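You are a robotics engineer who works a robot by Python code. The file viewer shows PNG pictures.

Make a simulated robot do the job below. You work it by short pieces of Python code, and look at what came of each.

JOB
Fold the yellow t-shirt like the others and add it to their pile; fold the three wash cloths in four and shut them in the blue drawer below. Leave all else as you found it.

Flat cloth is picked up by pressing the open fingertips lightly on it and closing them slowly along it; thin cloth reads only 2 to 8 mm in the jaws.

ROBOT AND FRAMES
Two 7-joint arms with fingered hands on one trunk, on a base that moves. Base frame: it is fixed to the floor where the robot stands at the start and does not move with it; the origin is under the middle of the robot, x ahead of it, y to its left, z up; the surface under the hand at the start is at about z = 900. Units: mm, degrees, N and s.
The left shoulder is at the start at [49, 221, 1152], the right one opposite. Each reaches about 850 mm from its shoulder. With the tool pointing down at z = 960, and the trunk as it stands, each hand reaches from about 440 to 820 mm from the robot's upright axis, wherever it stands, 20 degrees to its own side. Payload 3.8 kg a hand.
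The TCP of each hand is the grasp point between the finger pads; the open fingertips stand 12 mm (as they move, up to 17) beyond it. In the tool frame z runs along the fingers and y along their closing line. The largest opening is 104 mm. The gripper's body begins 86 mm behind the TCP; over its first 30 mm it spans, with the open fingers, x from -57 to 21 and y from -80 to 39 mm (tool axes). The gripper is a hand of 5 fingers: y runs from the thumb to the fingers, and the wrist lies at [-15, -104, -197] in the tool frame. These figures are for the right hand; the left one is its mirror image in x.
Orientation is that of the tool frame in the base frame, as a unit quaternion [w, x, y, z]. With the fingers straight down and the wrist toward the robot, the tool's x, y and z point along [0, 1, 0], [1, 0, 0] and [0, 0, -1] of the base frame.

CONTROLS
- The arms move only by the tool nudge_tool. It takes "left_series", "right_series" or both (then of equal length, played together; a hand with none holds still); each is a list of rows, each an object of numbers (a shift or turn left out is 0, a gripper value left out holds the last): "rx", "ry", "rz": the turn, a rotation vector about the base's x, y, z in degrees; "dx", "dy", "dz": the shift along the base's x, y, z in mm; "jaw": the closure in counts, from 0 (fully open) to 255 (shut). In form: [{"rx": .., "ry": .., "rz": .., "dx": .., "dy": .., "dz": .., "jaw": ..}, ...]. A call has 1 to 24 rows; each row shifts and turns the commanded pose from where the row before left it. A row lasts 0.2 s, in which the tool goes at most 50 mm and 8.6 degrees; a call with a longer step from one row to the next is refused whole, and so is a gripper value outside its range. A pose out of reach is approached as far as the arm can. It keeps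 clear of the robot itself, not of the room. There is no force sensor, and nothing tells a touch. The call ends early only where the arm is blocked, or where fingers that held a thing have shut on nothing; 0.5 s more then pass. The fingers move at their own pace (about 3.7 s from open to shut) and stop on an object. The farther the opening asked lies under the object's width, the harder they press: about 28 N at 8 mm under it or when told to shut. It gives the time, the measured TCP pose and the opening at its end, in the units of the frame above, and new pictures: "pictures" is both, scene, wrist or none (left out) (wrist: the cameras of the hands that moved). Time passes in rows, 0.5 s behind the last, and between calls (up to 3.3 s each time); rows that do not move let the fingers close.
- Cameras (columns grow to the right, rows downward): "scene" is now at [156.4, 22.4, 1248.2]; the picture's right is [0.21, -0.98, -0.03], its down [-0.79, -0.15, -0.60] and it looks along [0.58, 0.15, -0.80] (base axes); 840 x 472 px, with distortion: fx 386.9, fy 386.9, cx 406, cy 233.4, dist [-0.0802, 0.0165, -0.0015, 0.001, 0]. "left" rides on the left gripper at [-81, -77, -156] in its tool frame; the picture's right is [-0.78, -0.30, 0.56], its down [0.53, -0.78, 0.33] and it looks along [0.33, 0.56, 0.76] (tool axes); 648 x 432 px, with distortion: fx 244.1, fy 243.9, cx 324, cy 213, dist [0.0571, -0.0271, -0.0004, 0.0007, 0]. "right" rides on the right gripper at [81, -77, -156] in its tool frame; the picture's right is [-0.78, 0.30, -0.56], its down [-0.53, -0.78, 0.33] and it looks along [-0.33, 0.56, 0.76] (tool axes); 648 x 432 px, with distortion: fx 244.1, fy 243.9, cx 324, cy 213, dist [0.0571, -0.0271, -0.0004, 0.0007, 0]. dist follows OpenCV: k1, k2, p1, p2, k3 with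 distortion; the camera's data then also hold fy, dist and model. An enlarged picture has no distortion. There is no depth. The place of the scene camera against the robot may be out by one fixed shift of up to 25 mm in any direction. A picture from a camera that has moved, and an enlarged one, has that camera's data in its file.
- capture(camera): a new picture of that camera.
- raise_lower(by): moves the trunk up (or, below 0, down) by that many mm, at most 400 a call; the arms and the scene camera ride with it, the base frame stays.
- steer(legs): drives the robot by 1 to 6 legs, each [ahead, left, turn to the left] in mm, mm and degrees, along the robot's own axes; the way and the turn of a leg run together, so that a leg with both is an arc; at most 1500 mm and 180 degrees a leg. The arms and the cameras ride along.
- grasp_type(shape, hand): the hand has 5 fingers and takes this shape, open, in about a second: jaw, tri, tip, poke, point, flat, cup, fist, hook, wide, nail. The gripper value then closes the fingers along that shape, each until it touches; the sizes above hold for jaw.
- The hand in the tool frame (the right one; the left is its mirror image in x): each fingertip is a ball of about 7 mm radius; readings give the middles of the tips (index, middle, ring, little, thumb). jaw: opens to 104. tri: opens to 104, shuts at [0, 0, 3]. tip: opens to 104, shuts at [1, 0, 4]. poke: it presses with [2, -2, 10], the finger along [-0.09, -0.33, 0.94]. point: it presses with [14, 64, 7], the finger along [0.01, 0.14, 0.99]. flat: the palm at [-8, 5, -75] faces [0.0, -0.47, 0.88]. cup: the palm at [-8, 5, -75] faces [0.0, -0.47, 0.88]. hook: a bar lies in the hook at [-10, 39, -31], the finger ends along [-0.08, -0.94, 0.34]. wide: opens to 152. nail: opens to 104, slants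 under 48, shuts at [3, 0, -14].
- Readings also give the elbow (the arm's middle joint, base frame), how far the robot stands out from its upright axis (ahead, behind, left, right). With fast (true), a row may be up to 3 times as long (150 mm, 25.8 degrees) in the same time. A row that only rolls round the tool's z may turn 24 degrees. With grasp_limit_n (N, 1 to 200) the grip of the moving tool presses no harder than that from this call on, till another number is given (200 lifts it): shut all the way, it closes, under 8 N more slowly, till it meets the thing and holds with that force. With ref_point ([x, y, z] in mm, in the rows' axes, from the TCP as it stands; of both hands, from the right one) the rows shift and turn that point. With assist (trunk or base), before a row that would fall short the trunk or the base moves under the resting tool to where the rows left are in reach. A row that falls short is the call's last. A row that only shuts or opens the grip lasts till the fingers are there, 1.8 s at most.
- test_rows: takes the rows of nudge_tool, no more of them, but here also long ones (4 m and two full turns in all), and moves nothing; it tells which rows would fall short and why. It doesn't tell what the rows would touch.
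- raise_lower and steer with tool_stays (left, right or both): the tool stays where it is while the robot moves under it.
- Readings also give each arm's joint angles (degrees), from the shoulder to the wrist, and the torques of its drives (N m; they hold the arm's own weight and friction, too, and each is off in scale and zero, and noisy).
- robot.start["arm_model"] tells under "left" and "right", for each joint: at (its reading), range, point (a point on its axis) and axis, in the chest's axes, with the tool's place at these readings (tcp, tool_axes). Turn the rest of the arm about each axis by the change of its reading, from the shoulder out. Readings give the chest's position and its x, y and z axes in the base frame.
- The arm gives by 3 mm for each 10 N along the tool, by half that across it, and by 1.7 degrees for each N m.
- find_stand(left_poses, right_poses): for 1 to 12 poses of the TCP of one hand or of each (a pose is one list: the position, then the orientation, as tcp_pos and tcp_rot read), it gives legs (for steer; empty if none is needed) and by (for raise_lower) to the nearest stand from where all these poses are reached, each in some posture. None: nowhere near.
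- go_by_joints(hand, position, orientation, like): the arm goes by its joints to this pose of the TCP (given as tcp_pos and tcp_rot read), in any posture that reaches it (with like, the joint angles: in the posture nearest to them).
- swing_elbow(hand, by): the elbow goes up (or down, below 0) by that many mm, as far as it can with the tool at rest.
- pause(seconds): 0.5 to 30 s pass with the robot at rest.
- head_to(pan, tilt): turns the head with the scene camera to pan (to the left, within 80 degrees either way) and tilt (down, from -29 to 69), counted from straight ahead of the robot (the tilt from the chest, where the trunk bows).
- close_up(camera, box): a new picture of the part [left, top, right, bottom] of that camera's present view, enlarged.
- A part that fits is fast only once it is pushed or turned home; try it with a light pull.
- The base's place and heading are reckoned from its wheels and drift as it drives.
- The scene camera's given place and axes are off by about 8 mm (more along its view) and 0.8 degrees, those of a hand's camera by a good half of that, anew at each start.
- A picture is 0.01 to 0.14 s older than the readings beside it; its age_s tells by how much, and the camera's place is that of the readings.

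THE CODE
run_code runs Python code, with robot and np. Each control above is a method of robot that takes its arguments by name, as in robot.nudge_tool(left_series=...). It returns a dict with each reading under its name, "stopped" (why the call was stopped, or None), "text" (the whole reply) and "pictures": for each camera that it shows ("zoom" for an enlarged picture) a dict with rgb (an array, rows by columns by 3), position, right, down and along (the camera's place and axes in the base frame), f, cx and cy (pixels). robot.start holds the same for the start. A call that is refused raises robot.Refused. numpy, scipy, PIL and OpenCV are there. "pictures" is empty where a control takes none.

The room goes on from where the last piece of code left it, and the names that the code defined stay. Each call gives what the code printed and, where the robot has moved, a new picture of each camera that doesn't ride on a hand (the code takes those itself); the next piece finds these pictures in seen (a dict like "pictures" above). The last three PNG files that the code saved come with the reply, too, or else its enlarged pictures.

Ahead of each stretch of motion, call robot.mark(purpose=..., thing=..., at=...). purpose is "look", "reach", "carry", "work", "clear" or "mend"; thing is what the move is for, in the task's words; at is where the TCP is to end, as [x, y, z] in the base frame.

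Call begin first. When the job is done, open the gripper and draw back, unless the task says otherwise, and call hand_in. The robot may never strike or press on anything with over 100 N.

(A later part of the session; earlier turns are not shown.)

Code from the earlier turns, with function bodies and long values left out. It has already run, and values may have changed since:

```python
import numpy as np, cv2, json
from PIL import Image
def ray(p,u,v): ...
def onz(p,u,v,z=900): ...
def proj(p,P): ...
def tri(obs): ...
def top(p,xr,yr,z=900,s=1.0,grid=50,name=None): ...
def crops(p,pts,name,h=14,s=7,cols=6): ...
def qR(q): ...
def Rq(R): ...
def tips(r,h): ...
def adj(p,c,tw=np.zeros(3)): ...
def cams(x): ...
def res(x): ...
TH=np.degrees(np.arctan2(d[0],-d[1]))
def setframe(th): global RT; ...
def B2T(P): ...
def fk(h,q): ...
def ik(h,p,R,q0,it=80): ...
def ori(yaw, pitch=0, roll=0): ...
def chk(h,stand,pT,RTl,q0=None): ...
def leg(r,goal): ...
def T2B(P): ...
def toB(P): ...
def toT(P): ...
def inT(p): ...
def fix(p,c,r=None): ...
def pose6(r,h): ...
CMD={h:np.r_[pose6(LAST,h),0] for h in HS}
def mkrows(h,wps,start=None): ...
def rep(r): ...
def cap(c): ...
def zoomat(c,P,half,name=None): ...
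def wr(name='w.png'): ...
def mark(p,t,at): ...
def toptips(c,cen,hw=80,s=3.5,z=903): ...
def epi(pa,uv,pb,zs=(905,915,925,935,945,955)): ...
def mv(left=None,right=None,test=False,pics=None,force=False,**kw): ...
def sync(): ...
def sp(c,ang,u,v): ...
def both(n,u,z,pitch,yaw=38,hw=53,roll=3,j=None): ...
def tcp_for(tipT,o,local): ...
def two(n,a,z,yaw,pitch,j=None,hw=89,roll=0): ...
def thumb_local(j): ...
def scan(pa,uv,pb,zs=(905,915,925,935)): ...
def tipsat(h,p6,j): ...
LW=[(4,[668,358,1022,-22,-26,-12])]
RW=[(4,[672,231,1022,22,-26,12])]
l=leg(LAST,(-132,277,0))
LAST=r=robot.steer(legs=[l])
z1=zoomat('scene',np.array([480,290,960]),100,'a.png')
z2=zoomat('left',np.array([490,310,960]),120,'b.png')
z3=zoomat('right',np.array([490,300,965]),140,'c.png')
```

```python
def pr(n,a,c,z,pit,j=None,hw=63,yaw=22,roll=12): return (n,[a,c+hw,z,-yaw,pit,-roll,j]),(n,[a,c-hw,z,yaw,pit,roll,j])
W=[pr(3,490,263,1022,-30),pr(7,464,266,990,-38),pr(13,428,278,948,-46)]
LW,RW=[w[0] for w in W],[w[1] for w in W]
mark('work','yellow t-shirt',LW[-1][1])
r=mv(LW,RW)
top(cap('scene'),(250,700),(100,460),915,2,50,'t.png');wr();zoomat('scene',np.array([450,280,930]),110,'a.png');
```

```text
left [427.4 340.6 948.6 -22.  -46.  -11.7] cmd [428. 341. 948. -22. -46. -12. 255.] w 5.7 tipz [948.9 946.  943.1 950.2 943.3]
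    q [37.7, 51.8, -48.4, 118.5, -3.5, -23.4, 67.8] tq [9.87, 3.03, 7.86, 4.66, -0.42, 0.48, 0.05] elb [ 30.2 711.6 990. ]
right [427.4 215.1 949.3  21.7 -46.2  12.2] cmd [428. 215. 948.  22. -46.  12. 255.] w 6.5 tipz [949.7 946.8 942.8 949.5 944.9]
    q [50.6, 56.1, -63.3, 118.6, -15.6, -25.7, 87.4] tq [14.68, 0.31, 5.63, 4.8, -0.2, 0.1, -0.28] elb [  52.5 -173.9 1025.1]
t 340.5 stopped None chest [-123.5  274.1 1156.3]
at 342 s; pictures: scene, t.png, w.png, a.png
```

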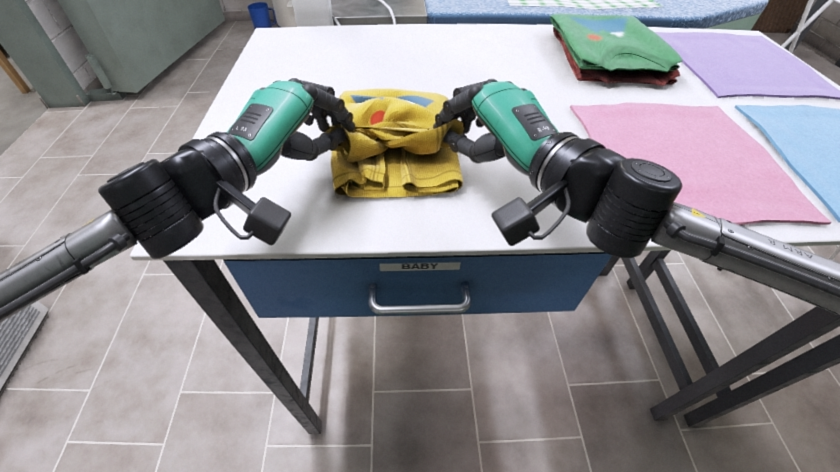

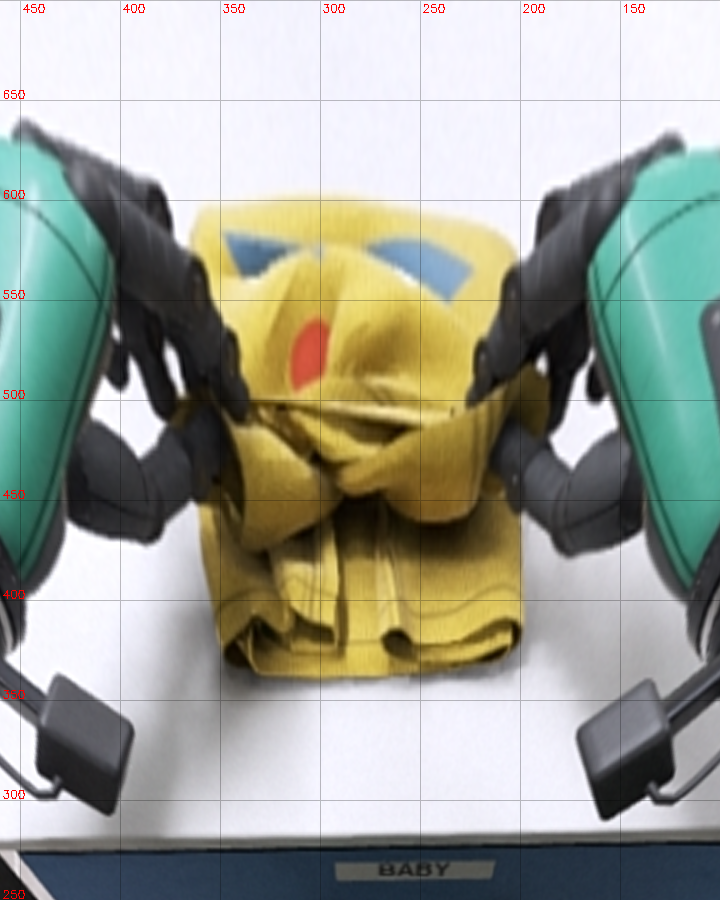

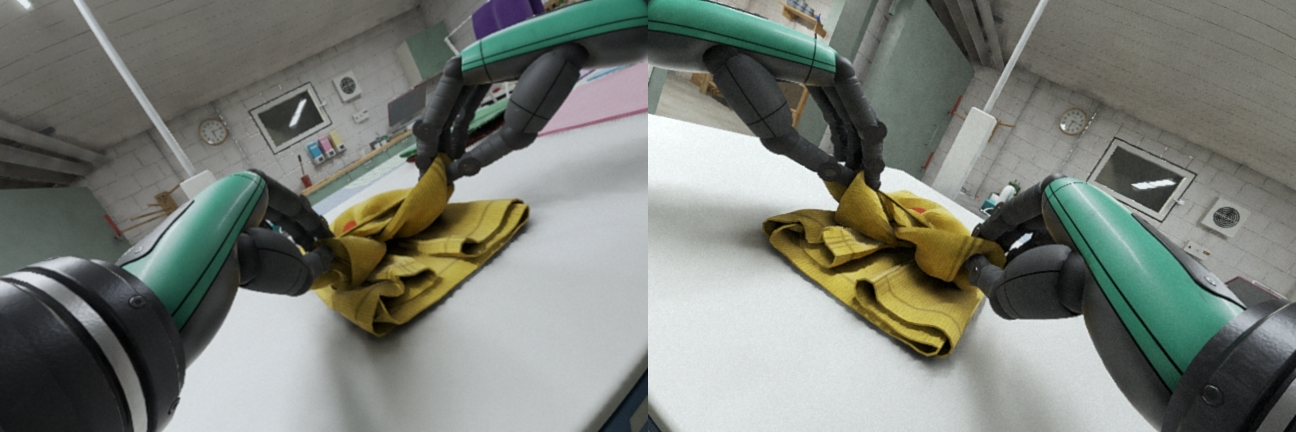

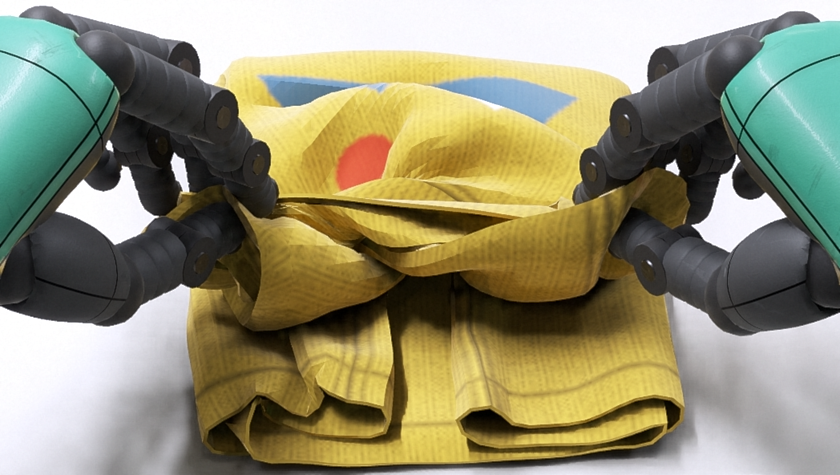

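```python
W=[pr(6,396,277,944,-50,hw=66)]
LW,RW=[w[0] for w in W],[w[1] for w in W]
mark('work','yellow t-shirt',LW[-1][1])
r=mv(LW,RW)
top(cap('scene'),(250,700),(100,460),915,2,50,'t.png');zoomat('scene',np.array([440,280,930]),110,'a.png')
a=zoomat('left',np.array([400,280,930]),130);b=zoomat('right',np.array([400,280,930]),130)
Image.fromarray(np.hstack([a['rgb'],b['rgb']])).save('c.png')
```

```text
left [395.2 342.9 944.9 -22.  -50.1 -11.8] cmd [396. 343. 944. -22. -50. -12. 255.] w 5.7 tipz [946.  943.3 940.  946.8 939.6]
    q [24.5, 51.6, -40.3, 123.8, -17.0, -20.9, 73.6] tq [9.19, 3.54, 6.79, 5.12, -0.39, 0.36, 0.07] elb [ -7.7 712.7 971.1]
right [395.6 211.1 945.1  22.1 -49.9  12.1] cmd [396. 211. 944.  22. -50.  12. 255.] w 6.5 tipz [946.3 943.4 939.2 945.5 940.7]
    q [38.1, 58.1, -55.9, 123.8, -29.9, -25.4, 94.4] tq [13.31, 0.53, 4.78, 4.66, -0.16, -0.03, -0.35] elb [  19.8 -181.4 1009.1]
t 343.8 stopped None chest [-123.6  274.5 1156.9]
at 344 s; pictures: scene, t.png, a.png, c.png
```

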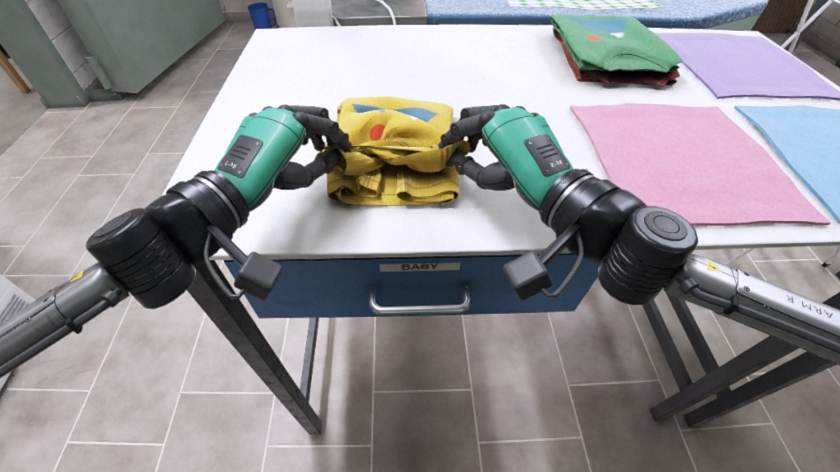

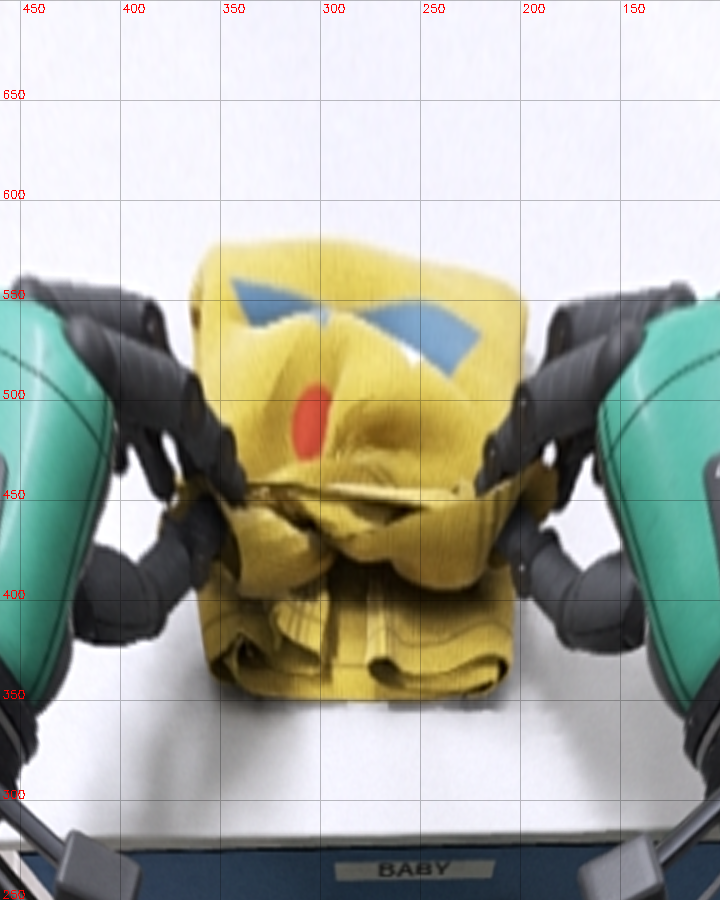

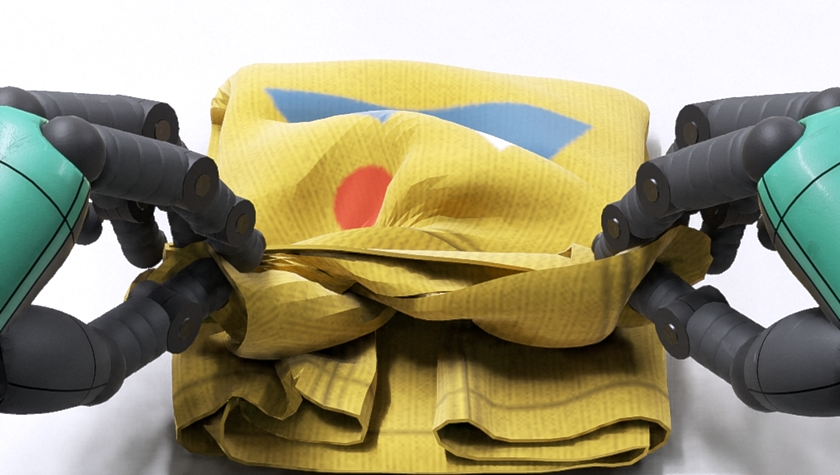

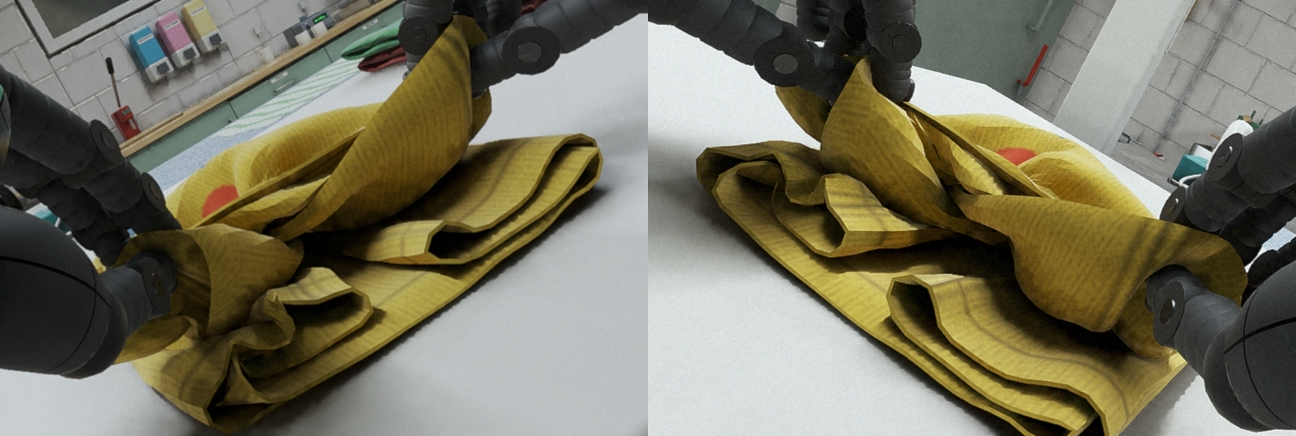

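```python
W=[pr(3,386,277,943,-45,205,hw=67),pr(7,352,277,935,-32,195,hw=69),pr(10,332,277,938,-28,195,hw=72),pr(14,325,277,985,-28,195,hw=85)]
LW,RW=[w[0] for w in W],[w[1] for w in W]
mark('clear','yellow t-shirt',LW[-1][1])
r=mv(LW,RW)
top(cap('scene'),(250,700),(100,460),915,2,50,'t.png');zoomat('scene',np.array([440,280,930]),110,'a.png')
a=zoomat('left',np.array([420,280,920]),130);b=zoomat('right',np.array([420,280,920]),130)
Image.fromarray(np.hstack([a['rgb'],b['rgb']])).save('c.png')
```

```text
left [323.8 362.3 985.8 -22.  -28.  -12. ] cmd [325. 362. 985. -22. -28. -12. 195.] w 25.4 tipz [984.6 982.  983.5 992.  966.8]
    q [49.3, 70.4, -51.0, 140.8, 30.6, -43.3, 61.0] tq [7.53, 3.55, 7.0, 2.55, -0.51, 0.88, 0.09] elb [   7.8  763.  1076. ]
right [324.1 191.9 985.7  21.9 -27.9  12. ] cmd [325. 192. 985.  22. -28.  12. 195.] w 23.2 tipz [985.1 981.8 983.2 991.5 967. ]
    q [64.0, 72.3, -66.1, 140.9, 28.0, -42.1, 67.7] tq [12.2, 0.24, 4.61, 2.82, -0.18, 0.52, -0.34] elb [  18.6 -216.2 1098.8]
t 347.2 stopped None chest [-123.8  274.4 1157.4]
at 347 s; pictures: scene, t.png, a.png, c.png
```

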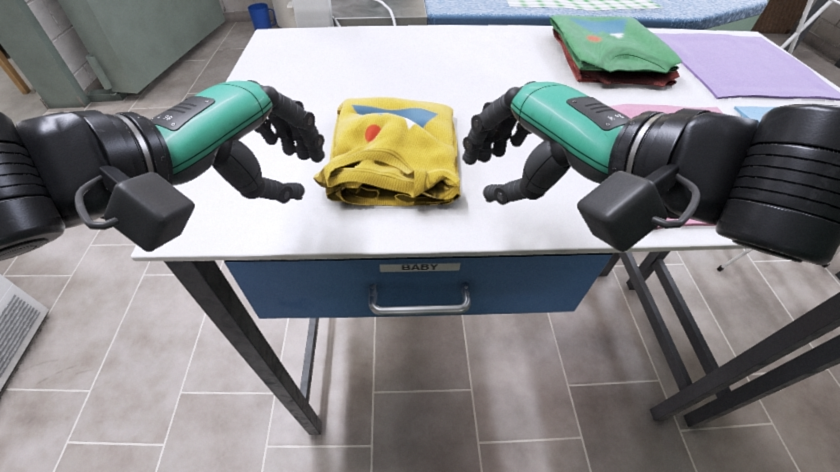

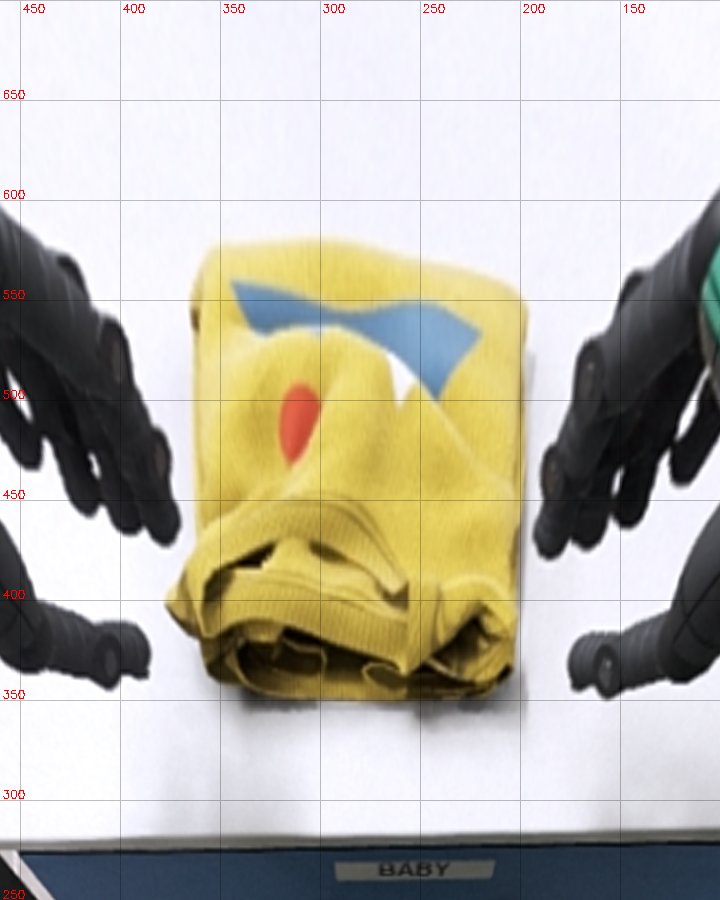

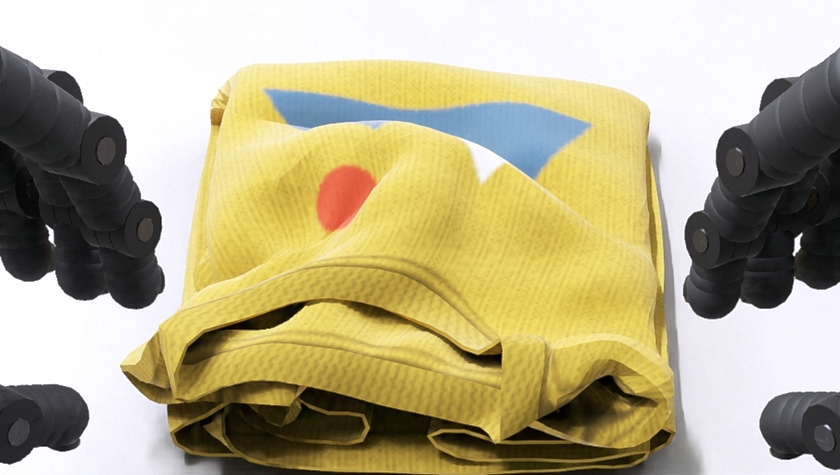

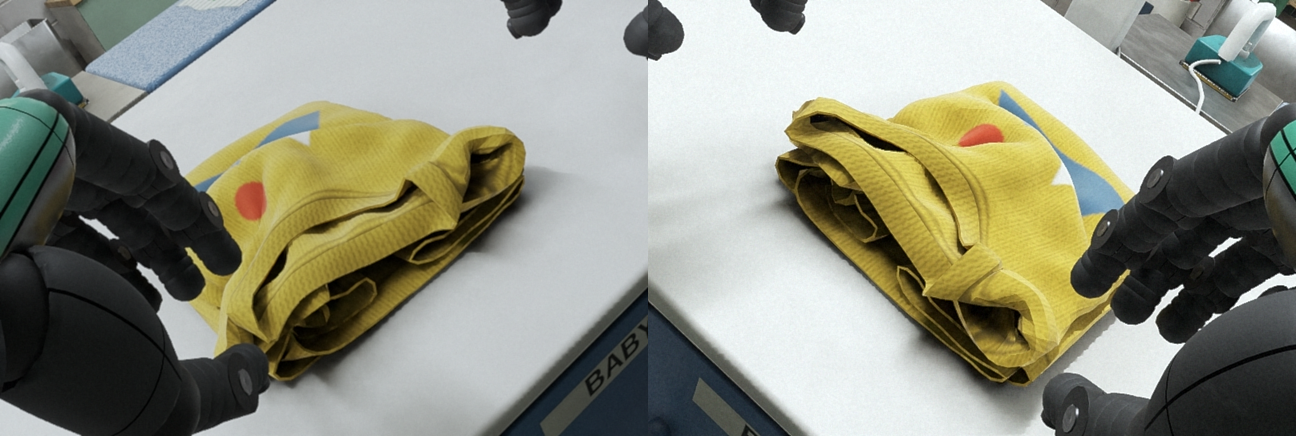

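```python
z1=zoomat('scene',np.array([440,280,930]),110);z2=a;z3=b
print('collar tip R',tri([(z1,496,442),(z2,453,225),(z3,924-648,294)]))
print('collar notch',tri([(z1,501,337),(z2,403,181),(z3,975-648,243)]))
print('shoulder L',tri([(z1,121,367),(z3,793-648,113)]))
print('red',tri([(z1,346,198),(z2,250,202),(z3,980-648,135)]))
print('white tip',tri([(z1,487,182),(z3,1055-648,183)]))
print('blue R',tri([(z1,592,124),(z2,318,111)]))
print('blue L',tri([(z1,264,88),(z3,999-648,90)]))
print('hem L',tri([(z1,178,447),(z2,280,380)]),'hem R',tri([(z1,668,452),(z3,1025-648,385)]))
S=cap('scene');Lc=cap('left');Rc=cap('right')
print('table edge',[onz(S,u,v,901).round(1) for u,v in ((133,257),(300,255),(420,253),(600,249))])
zoomat('scene',np.array([280,240,840]),110,'a.png');Image.fromarray(np.hstack([Lc['rgb'],Rc['rgb']])).save('w.png')
```

```text
collar tip R (array([353., 257., 925.]), [1.4, 0.6, 1.3])
collar notch (array([377.2, 256.4, 942.9]), [0.4, 1.0, 0.6])
shoulder L (array([389.4, 374.7, 922.5]), [0.6, 0.6])
red (array([442.3, 305.9, 947.1]), [0.9, 1.4, 1.8])
white tip (array([444.6, 259.1, 952.1]), [1.2, 1.2])
blue R (array([502.4, 220.9, 934.5]), [0.2, 0.2])
blue L (array([507.1, 337.3, 946.6]), [0.3, 0.3])
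hem L (array([363.9, 355.5, 911.3]), [0.3, 0.3]) hem R (array([368.7, 203.6, 906.9]), [2.5, 2.5])
table edge [array([288.9, 564.4, 901. ]), array([291.3, 378.5, 901. ]), array([293. , 251.2, 901. ]), array([295.9,  55.6, 901. ])]
at 347 s; pictures: a.png, w.png
```

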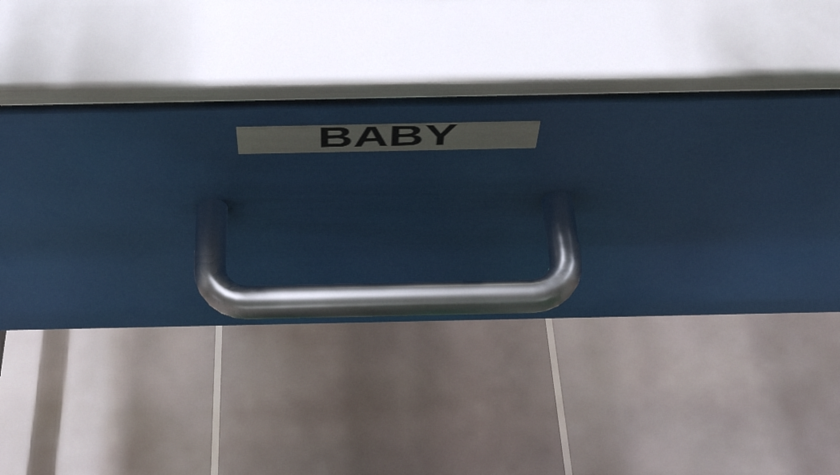

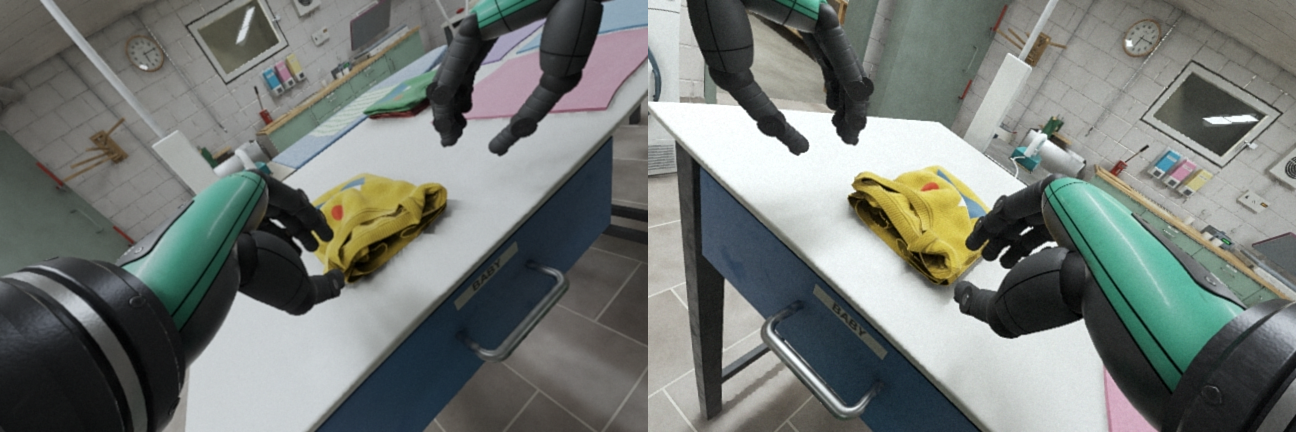

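```python
zh=zoomat('scene',np.array([280,240,840]),110)
print('foot L',tri([(zh,213,205),(Lc,462,337),(Rc,152,307)]))
print('foot R',tri([(zh,558,197),(Lc,531,265),(Rc,232,385)]))
print('corner L',tri([(zh,220,295),(Lc,491,356),(Rc,120,331)]))
print('corner R',tri([(zh,559,287),(Lc,563,281),(Rc,200,412)]))
print('label',tri([(zh,236,127),(Lc,454,298),(Rc,167,285)]),tri([(zh,541,121),(Lc,517,242),(Rc,238,349)]))
print('edge L cam',[onz(Lc,u,v,901).round(1) for u,v in ((400,332),(500,237),(600,140))])
print('edge R cam',[onz(Rc,u,v,901).round(1) for u,v in ((50,152),(200,300),(300,392))])
print('hem',[onz(z1,u,v,903).round(1) for u,v in ((230,468),(400,473),(620,470))],[onz(z2,u,v,903).round(1) for u,v in ((315,365),(400,305),(490,230))],[onz(z3,u,v,903).round(1) for u,v in ((160,220),(250,310),(330,372))])
```

```text
foot L (array([291.9, 302.6, 836.3]), [2.7, 3.1, 1.9])
foot R (array([293. , 194.6, 839. ]), [1.9, 2.8, 2.1])
corner L (array([264. , 299.5, 833.3]), [2.0, 1.1, 1.2])
corner R (array([263. , 199. , 839.7]), [0.8, 1.5, 2.3])
label (array([291.5, 292.7, 883.7]), [2.4, 1.5, 1.2]) (array([292.3, 206.7, 884.1]), [0.8, 1.7, 2.5])
edge L cam [array([292.4, 350.9, 901. ]), array([294.2, 221.2, 901. ]), array([298.1,  57. , 901. ])]
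edge R cam [array([293.7, 470.1, 901. ]), array([291.9, 256.2, 901. ]), array([295.9, 148.7, 901. ])]
hem [array([363.3, 340.6, 903. ]), array([360.6, 287.5, 903. ]), array([361.2, 219.1, 903. ])] [array([365.2, 338.7, 903. ]), array([359.2, 292.4, 903. ]), array([358. , 236.4, 903. ])] [array([363.9, 326.2, 903. ]), array([359.8, 265.6, 903. ]), array([363.8, 222.2, 903. ])]
at 347 s; pictures: 748_zoom.png
```

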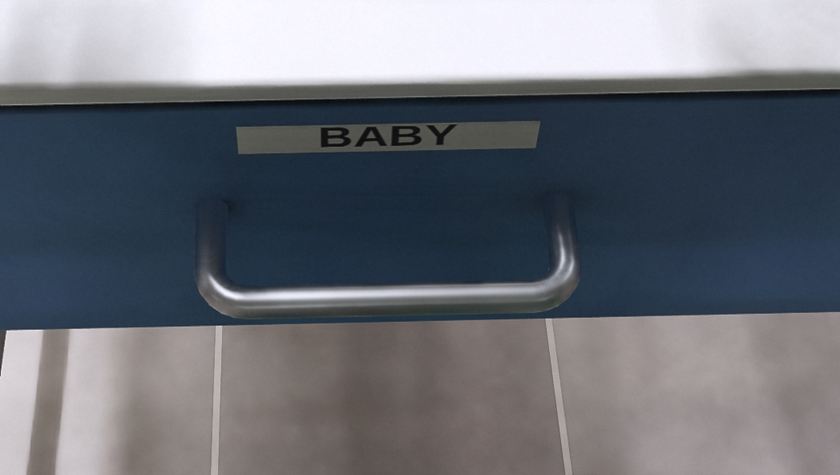

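```python
def pr(n,a,c,z,pit,j=None,hw=63,yaw=22,roll=12): return (n,[a,c+hw,z,-yaw,pit,-roll,j]),(n,[a,c-hw,z,yaw,pit,roll,j])
W=[pr(6,455,281,990,-8,120,hw=58,roll=10),pr(8,470,281,965,-2,110,hw=52,roll=10),pr(13,470,281,922,-2,110,hw=52,roll=10)]
LW,RW=[w[0] for w in W],[w[1] for w in W]
mark('reach','yellow t-shirt',LW[-1][1])
r=mv(LW,RW)
zoomat('scene',np.array([440,280,930]),110,'a.png')
a=zoomat('left',np.array([440,280,920]),150);b=zoomat('right',np.array([440,280,920]),150)
Image.fromarray(np.hstack([a['rgb'],b['rgb']])).save('c.png')
```

```text
left [469.3 332.8 923.6 -21.9  -2.2 -10.1] cmd [470. 333. 922. -22.  -2. -10. 110.] w 57.5 tipz [915.2 912.4 913.  922.5 912.5]
    q [71.1, 35.0, -61.1, 91.1, 58.3, -63.2, 30.8] tq [14.12, 0.13, 7.35, 3.35, -0.14, 0.7, 0.01] elb [ 148.   641.8 1052. ]
right [469.8 228.9 923.5  21.9  -2.2  10.1] cmd [470. 229. 922.  22.  -2.  10. 110.] w 58.9 tipz [915.3 911.7 913.  922.3 912.5]
    q [80.5, 36.5, -74.0, 90.6, 63.2, -57.2, 36.1] tq [20.4, -1.77, 4.9, 2.45, 0.06, 0.35, -0.35] elb [ 158.8  -97.8 1086. ]
t 350.3 stopped None chest [-124.4  274.2 1157.9]
at 351 s; pictures: scene, a.png, c.png
```

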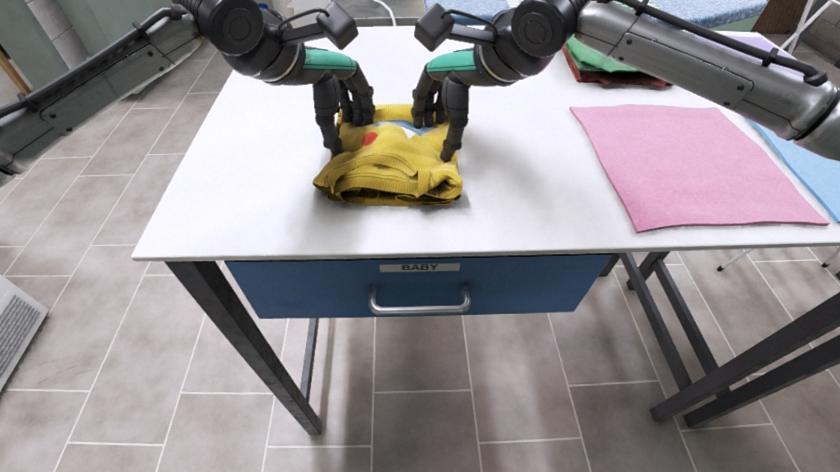

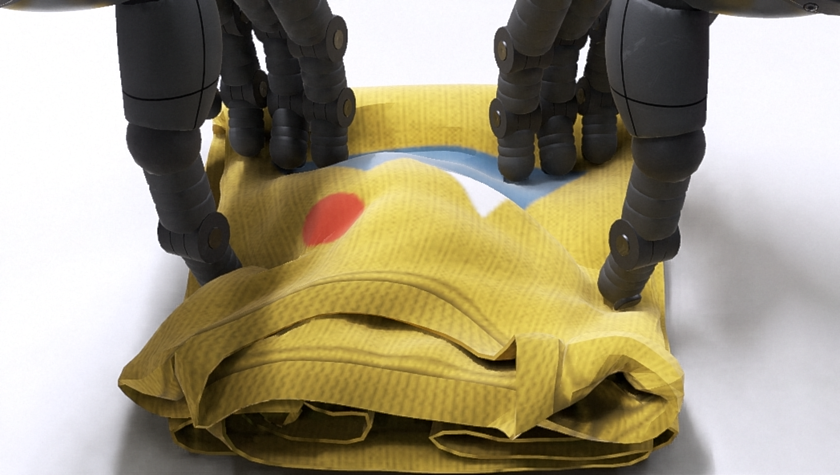

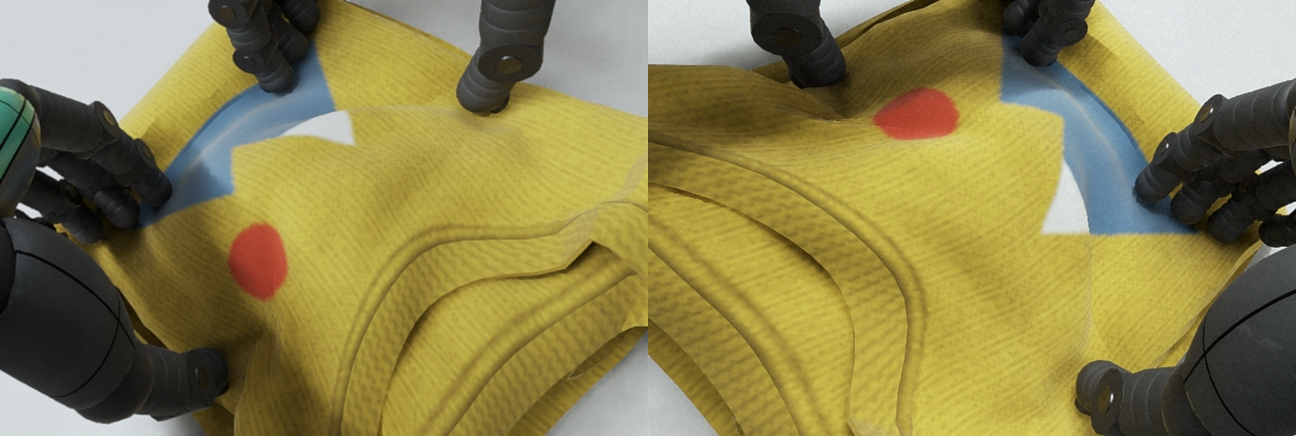

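```python
mark('carry','yellow t-shirt',[350,333,923])
l=leg(LAST,(-255,274,0));print(l)
LAST=r=robot.steer(legs=[l]);sync();rep(r)
print(toT(list(r['robot x, y, heading'][:2])+[0]),r['robot x, y, heading'][2]-TH)
z1=zoomat('scene',np.array([300,280,915]),110,'a.png')
wr()
```

```text
[-120.09071945523799, -0.2337227252900838, -0.002626844478417212]
left [347.8 333.8 922.5 -21.7  -2.1 -10.2] cmd [347.8 333.8 922.5 -21.7  -2.1 -10.2 110. ] w 36.7 tipz [913.2 911.6 911.2 920.3 911.8]
    q [71.0, 35.0, -61.1, 91.2, 58.2, -63.2, 30.9] tq [14.53, 0.46, 7.95, 3.7, -0.04, 0.76, 0.12] elb [  25.4  642.  1050.9]
right [347.7 230.  923.1  22.1  -2.2  10.2] cmd [347.7 230.  923.1  22.1  -2.2  10.2 110. ] w 59.1 tipz [914.8 911.2 912.6 921.8 912.1]
    q [80.5, 36.6, -74.0, 90.8, 63.2, -57.3, 36.3] tq [20.64, -1.21, 5.17, 2.48, 0.0, 0.5, -0.26] elb [  38.6  -97.7 1086. ]
t 354.4 stopped None chest [-245.1  273.7 1157.9]
[-250.5  272.1    0. ] 0.2026268444784165
at 355 s; pictures: scene, a.png, w.png
```

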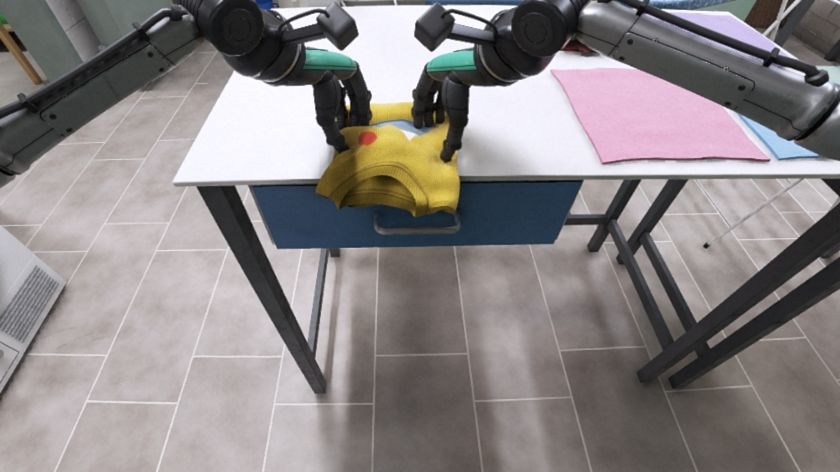

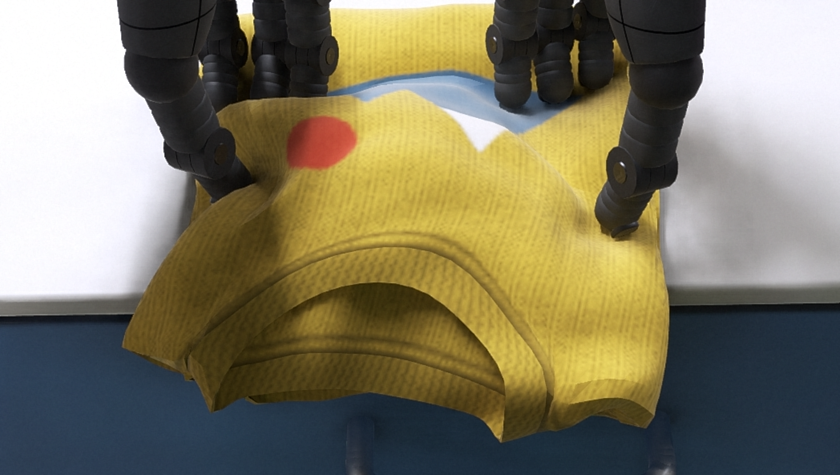

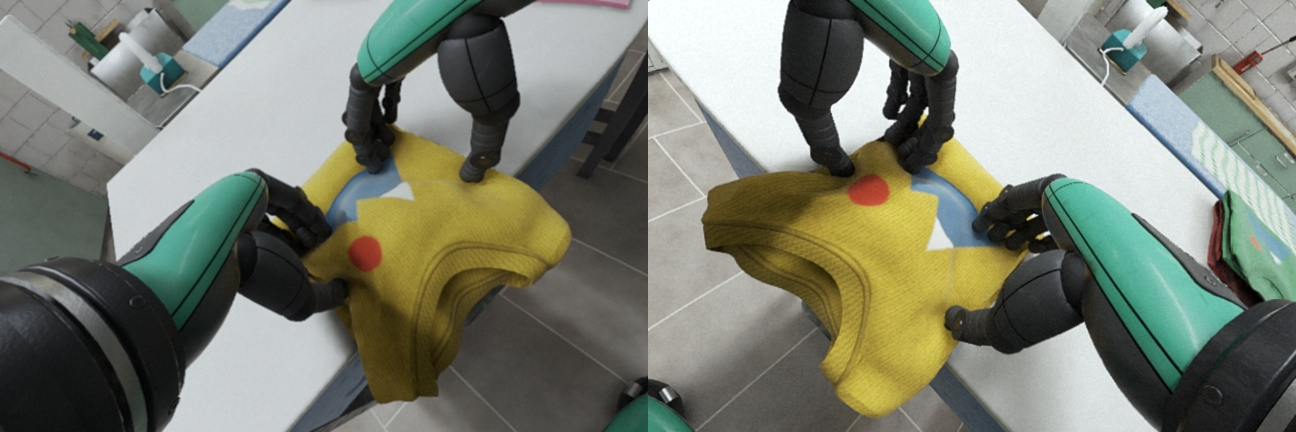

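```python
Lc=cap('left');Rc=cap('right')
print('collar tip R',tri([(z1,503,442),(Lc,528,286),(Rc,185,387)]))
print('shoulder L',tri([(z1,123,348),(Lc,372,403),(Rc,54,220)]))
print('collar tip L',tri([(z1,213,410),(Lc,437,392),(Rc,58,250)]))
print('shoulder R',tri([(z1,652,428),(Lc,565,252),(Rc,222,416)]))
S=cap('scene')
print('table edge',[onz(S,u,v,901).round(1) for u,v in ((175,181),(300,179),(480,177),(700,174))])
print(r['text'])
a=zoomat('left',np.array([265,280,885]),130);b=zoomat('right',np.array([265,280,885]),130)
Image.fromarray(np.hstack([a['rgb'],b['rgb']])).save('c.png')
```

```text
collar tip R (array([243.6, 247.6, 877.9]), [6.9, 2.0, 8.8])
shoulder L (array([256.1, 371.2, 905.2]), [4.7, 7.1, 11.3])
collar tip L (array([241.5, 344.9, 897.5]), [1.5, 3.1, 2.1])
shoulder R (array([245.3, 210.2, 878.8]), [5.0, 6.2, 1.8])
table edge [array([289.1, 564.7, 901. ]), array([289.7, 400.1, 901. ]), array([291.4, 172.4, 901. ]), array([ 299. , -125.3,  901. ])]
t: 354.4
left_tcp_pos: [445.9, 183.1, 922.5]
left_tcp_rot: [0.052, 0.915, 0.394, -0.074]
left_gripper_width: 36.7
left_shape: jaw
left_fingertips: [[-6.4, 22.4, 4.3], [10.1, 25.1, 3.1], [27.3, 18.2, 0.2], [42.3, 20.5, -11.7], [0.3, -26.7, 2.7]]
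left_joint angles: [71.0, 35.0, -61.1, 91.2, 58.2, -63.2, 30.9]
left_joint torques: [14.53, 0.46, 7.95, 3.7, -0.04, 0.76, 0.12]
left_elbow: [258.9, 588.0, 1050.9]
right_tcp_pos: [407.8, 86.6, 923.1]
right_tcp_rot: [-0.05, 0.699, 0.709, 0.076]
right_gripper_width: 59.1
right_shape: jaw
right_fingertips: [[6.2, 36.1, 3.8], [-10.5, 37.1, 4.5], [-28.4, 36.9, -0.1], [-43.1, 38.7, -12.1], [-0.1, -37.8, 2.6]]
right_joint angles: [80.5, 36.6, -74.0, 90.8, 63.2, -57.3, 36.3]
right_joint torques: [20.64, -1.21, 5.17, 2.48, 0.0, 0.5, -0.26]
right_elbow: [0.1, -105.1, 1086.0]
trunk travel left (down, up): [-230.0, 226.0]
robot x, y, heading: [-133.3, 345.0, -21.3]
stands out: [670.0, 360.0, 450.0, 450.0]
chest position: [-127.7, 344.5, 1157.9]
chest axes: [[0.9236, -0.3586, -0.1353], [0.362, 0.9322, 0.0], [0.1261, -0.049, 0.9908]]
head pan, tilt: [-0.1, 42.0]
at 355 s; pictures: c.png
```

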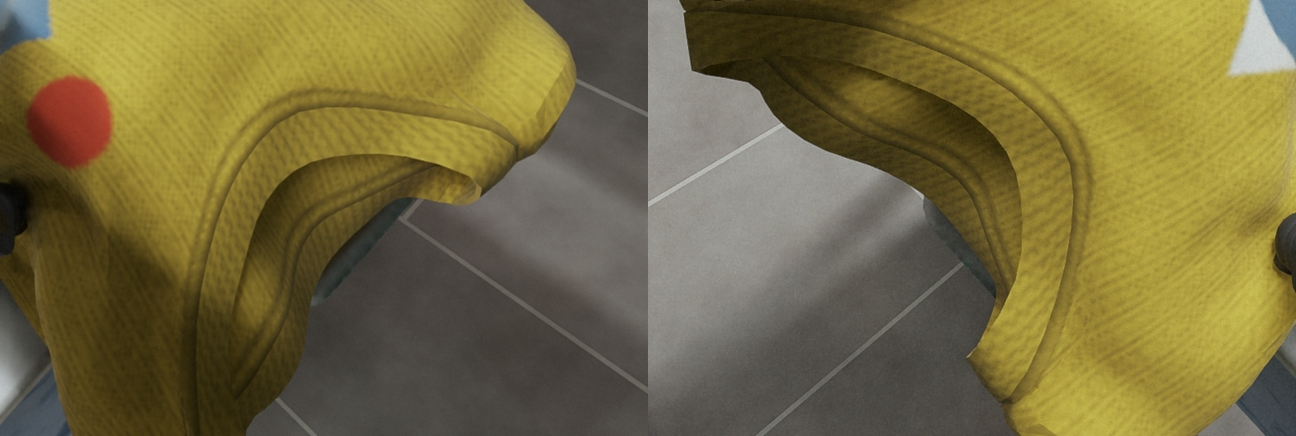

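```python
def th(n,P,o,j): return (n,tcp_for(P,o,thumb_local(j))+[j])
CMD['left'][6]=160
LW=[(3,[346,335,962,-22,-6,-10,95]),th(9,(235,352,962),(-22,-33,-11),45),th(14,(208,346,885),(-22,-51,-12),10),th(18,(224,343,848),(-22,-55,-12),0)]
mark('reach','yellow t-shirt',[287,336,922])
r=mv(LW)
zoomat('left',np.array([265,300,875]),130,'a.png');zoomat('scene',np.array([280,290,890]),110,'b.png');wr()
```

```text
left [252.8 332.1 898.3 -21.8 -55.1 -12.3] cmd [253.4 331.8 898.  -22.  -55.  -12.    0. ] w 96.9 tipz [938.7 936.6 937.1 943.6 841.1]
    q [6.0, 37.6, -29.3, 119.2, -35.9, -8.5, 73.6] tq [7.24, 2.94, 4.39, 7.03, 0.04, 0.66, 0.11] elb [-189.5  661.5  912. ]
right [347.5 230.2 924.   22.1  -2.2  10.2] cmd [347.7 230.  923.1  22.1  -2.2  10.2 110. ] w 59.7 tipz [915.7 912.1 913.5 922.7 913. ]
    q [80.5, 36.6, -74.0, 90.8, 63.2, -57.3, 36.3] tq [20.12, -1.74, 5.52, 2.55, 0.05, 0.58, -0.33] elb [  38.1  -96.7 1086.9]
t 359.6 stopped None chest [-246.   273.6 1158.1]
at 362 s; pictures: scene, a.png, b.png, w.png
```

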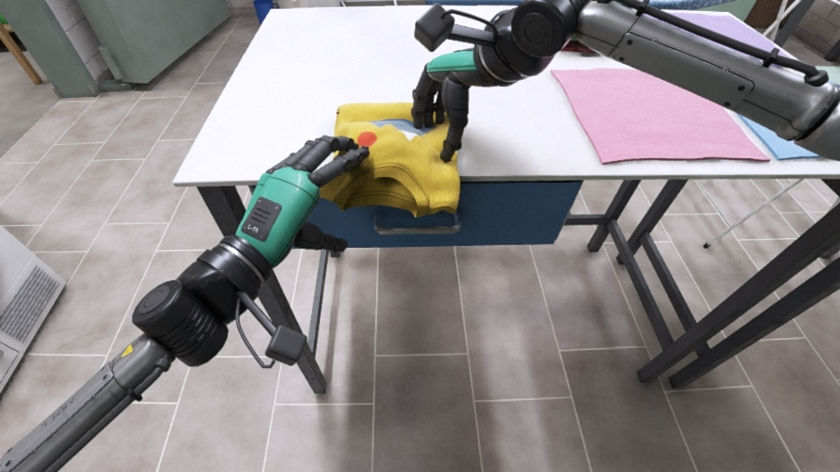

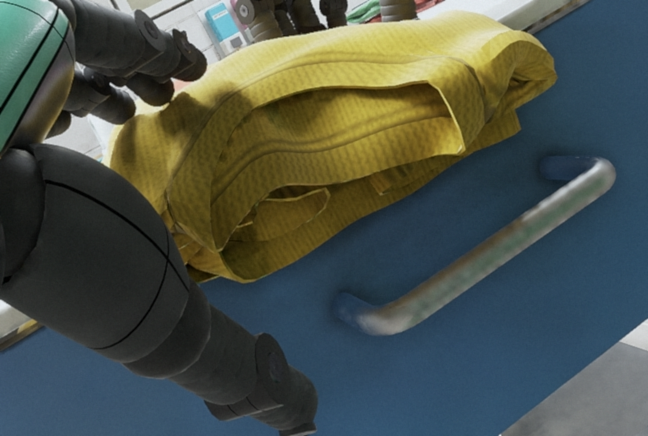

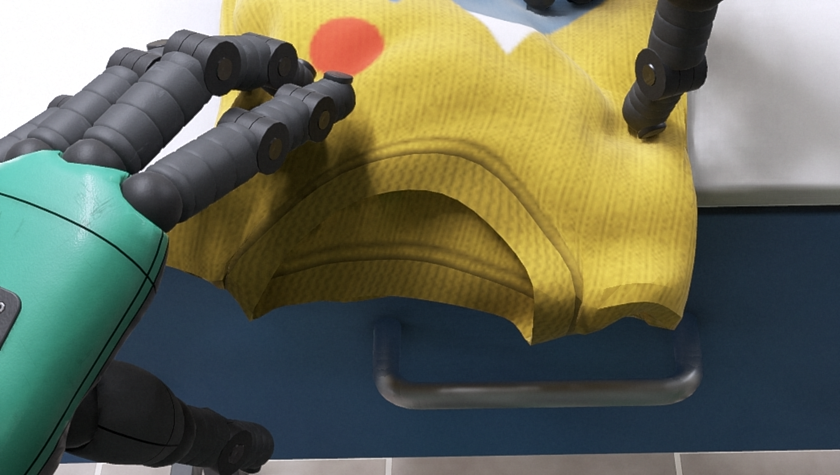

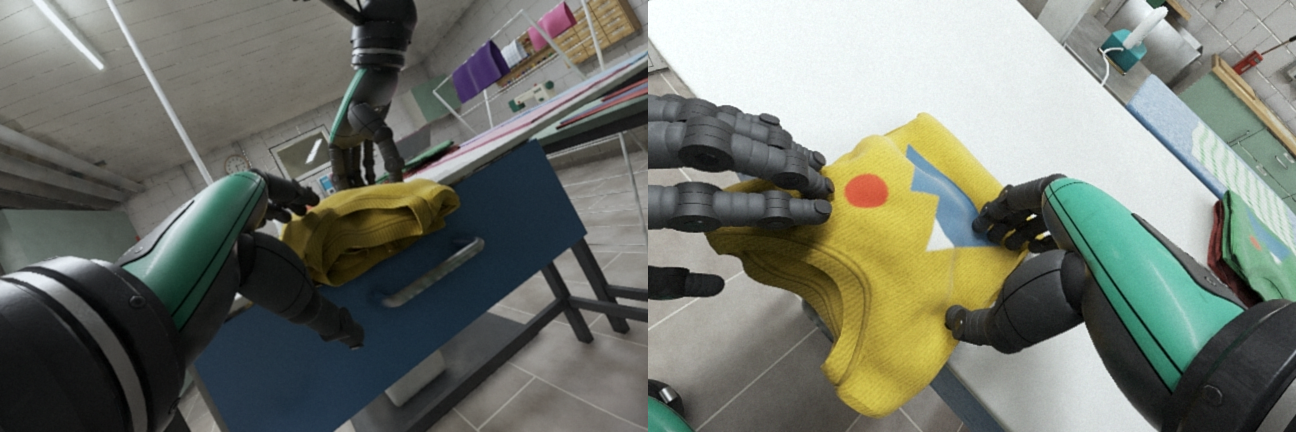

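```python
zl=zoomat('left',np.array([265,300,875]),130,'a.png');zs=zoomat('scene',np.array([280,290,890]),110)
print('handle foot L',tri([(zl,345,305),(zs,388,322)]),'foot R',tri([(zl,548,168),(zs,688,318)]))
print('corner L',tri([(zl,382,322),(zs,394,392)]),'corner R',tri([(zl,603,172),(zs,688,386)]))
print('collar tip R',tri([(zl,463,155),(zs,532,344)]),'collar tip L',tri([(zl,222,250),(zs,254,319)]))
def ona(p,u,v,a):
    o,w=ray(p,u,v);return (o+w*(a-o[0])/w[0]).round(1)
for uv in ((243,281),(300,258),(400,203),(519,128)): print(uv,[ona(zl,*uv,a).tolist() for a in (250,265,280)])
print(zl['position'])
```

```text
handle foot L (array([290.6, 303.5, 837.5]), [1.7, 1.7]) foot R (array([291.4, 194.7, 839.2]), [0.3, 0.3])
corner L (array([257.4, 301.5, 838.5]), [0.1, 0.1]) corner R (array([258.2, 198. , 839.8]), [0.1, 0.1])
collar tip R (array([244.9, 253.8, 876.6]), [0.1, 0.1]) collar tip L (array([242.6, 341.3, 890.8]), [1.3, 1.3])
(243, 281) [[250.0, 337.8, 876.8], [265.0, 336.1, 872.5], [280.0, 334.3, 868.1]]
(300, 258) [[250.0, 318.2, 873.7], [265.0, 314.9, 869.1], [280.0, 311.6, 864.6]]
(400, 203) [[250.0, 279.3, 872.1], [265.0, 273.0, 867.4], [280.0, 266.7, 862.7]]
(519, 128) [[250.0, 226.8, 872.9], [265.0, 216.3, 868.3], [280.0, 205.9, 863.7]]
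[ 57.  360.8 932.7]
at 365 s; pictures: a.png
```

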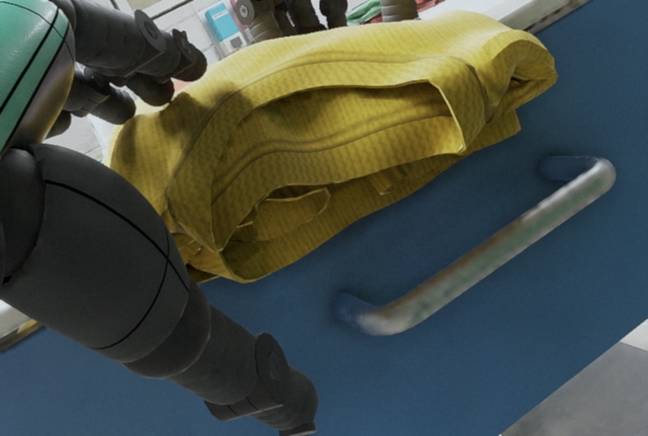

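```python
LW=[th(5,(266,340,858),(-22,-62,-12),0),th(9,(277,339,878),(-22,-60,-12),55),th(15,(278,339,903),(-22,-56,-12),137),th(21,(280,338,914),(-22,-52,-12),220),th(22,(281,338,916),(-22,-52,-12),255),(24,[])]
r=mv(LW)
zoomat('left',np.array([275,300,905]),130,'a.png');zoomat('scene',np.array([290,290,905]),110,'b.png');zoomat('right',np.array([280,300,910]),130,'c.png');
```

```text
left [282.3 337.7 923.3 -21.7 -52.3 -12.1] cmd [283.1 337.8 923.3 -22.  -52.  -12.  255. ] w 0.0 tipz [920.4 916.2 912.9 920.2 900.8]
    q [21.1, 46.4, -39.0, 118.6, -27.7, -16.1, 78.4] tq [8.02, 3.1, 5.93, 5.91, -0.25, 0.52, 0.09] elb [-135.9  694.3  948.8]
right [347.5 230.1 924.   22.1  -2.2  10.2] cmd [347.7 230.  923.1  22.1  -2.2  10.2 110. ] w 59.4 tipz [915.7 912.3 913.5 922.7 913. ]
    q [80.6, 36.7, -73.9, 90.9, 63.2, -57.4, 36.3] tq [20.22, -1.98, 5.46, 2.34, 0.02, 0.55, -0.34] elb [  38.6  -97.7 1086.2]
t 372.2 stopped None chest [-245.8  273.8 1157.4]
at 374 s; pictures: scene, a.png, b.png, c.png
```

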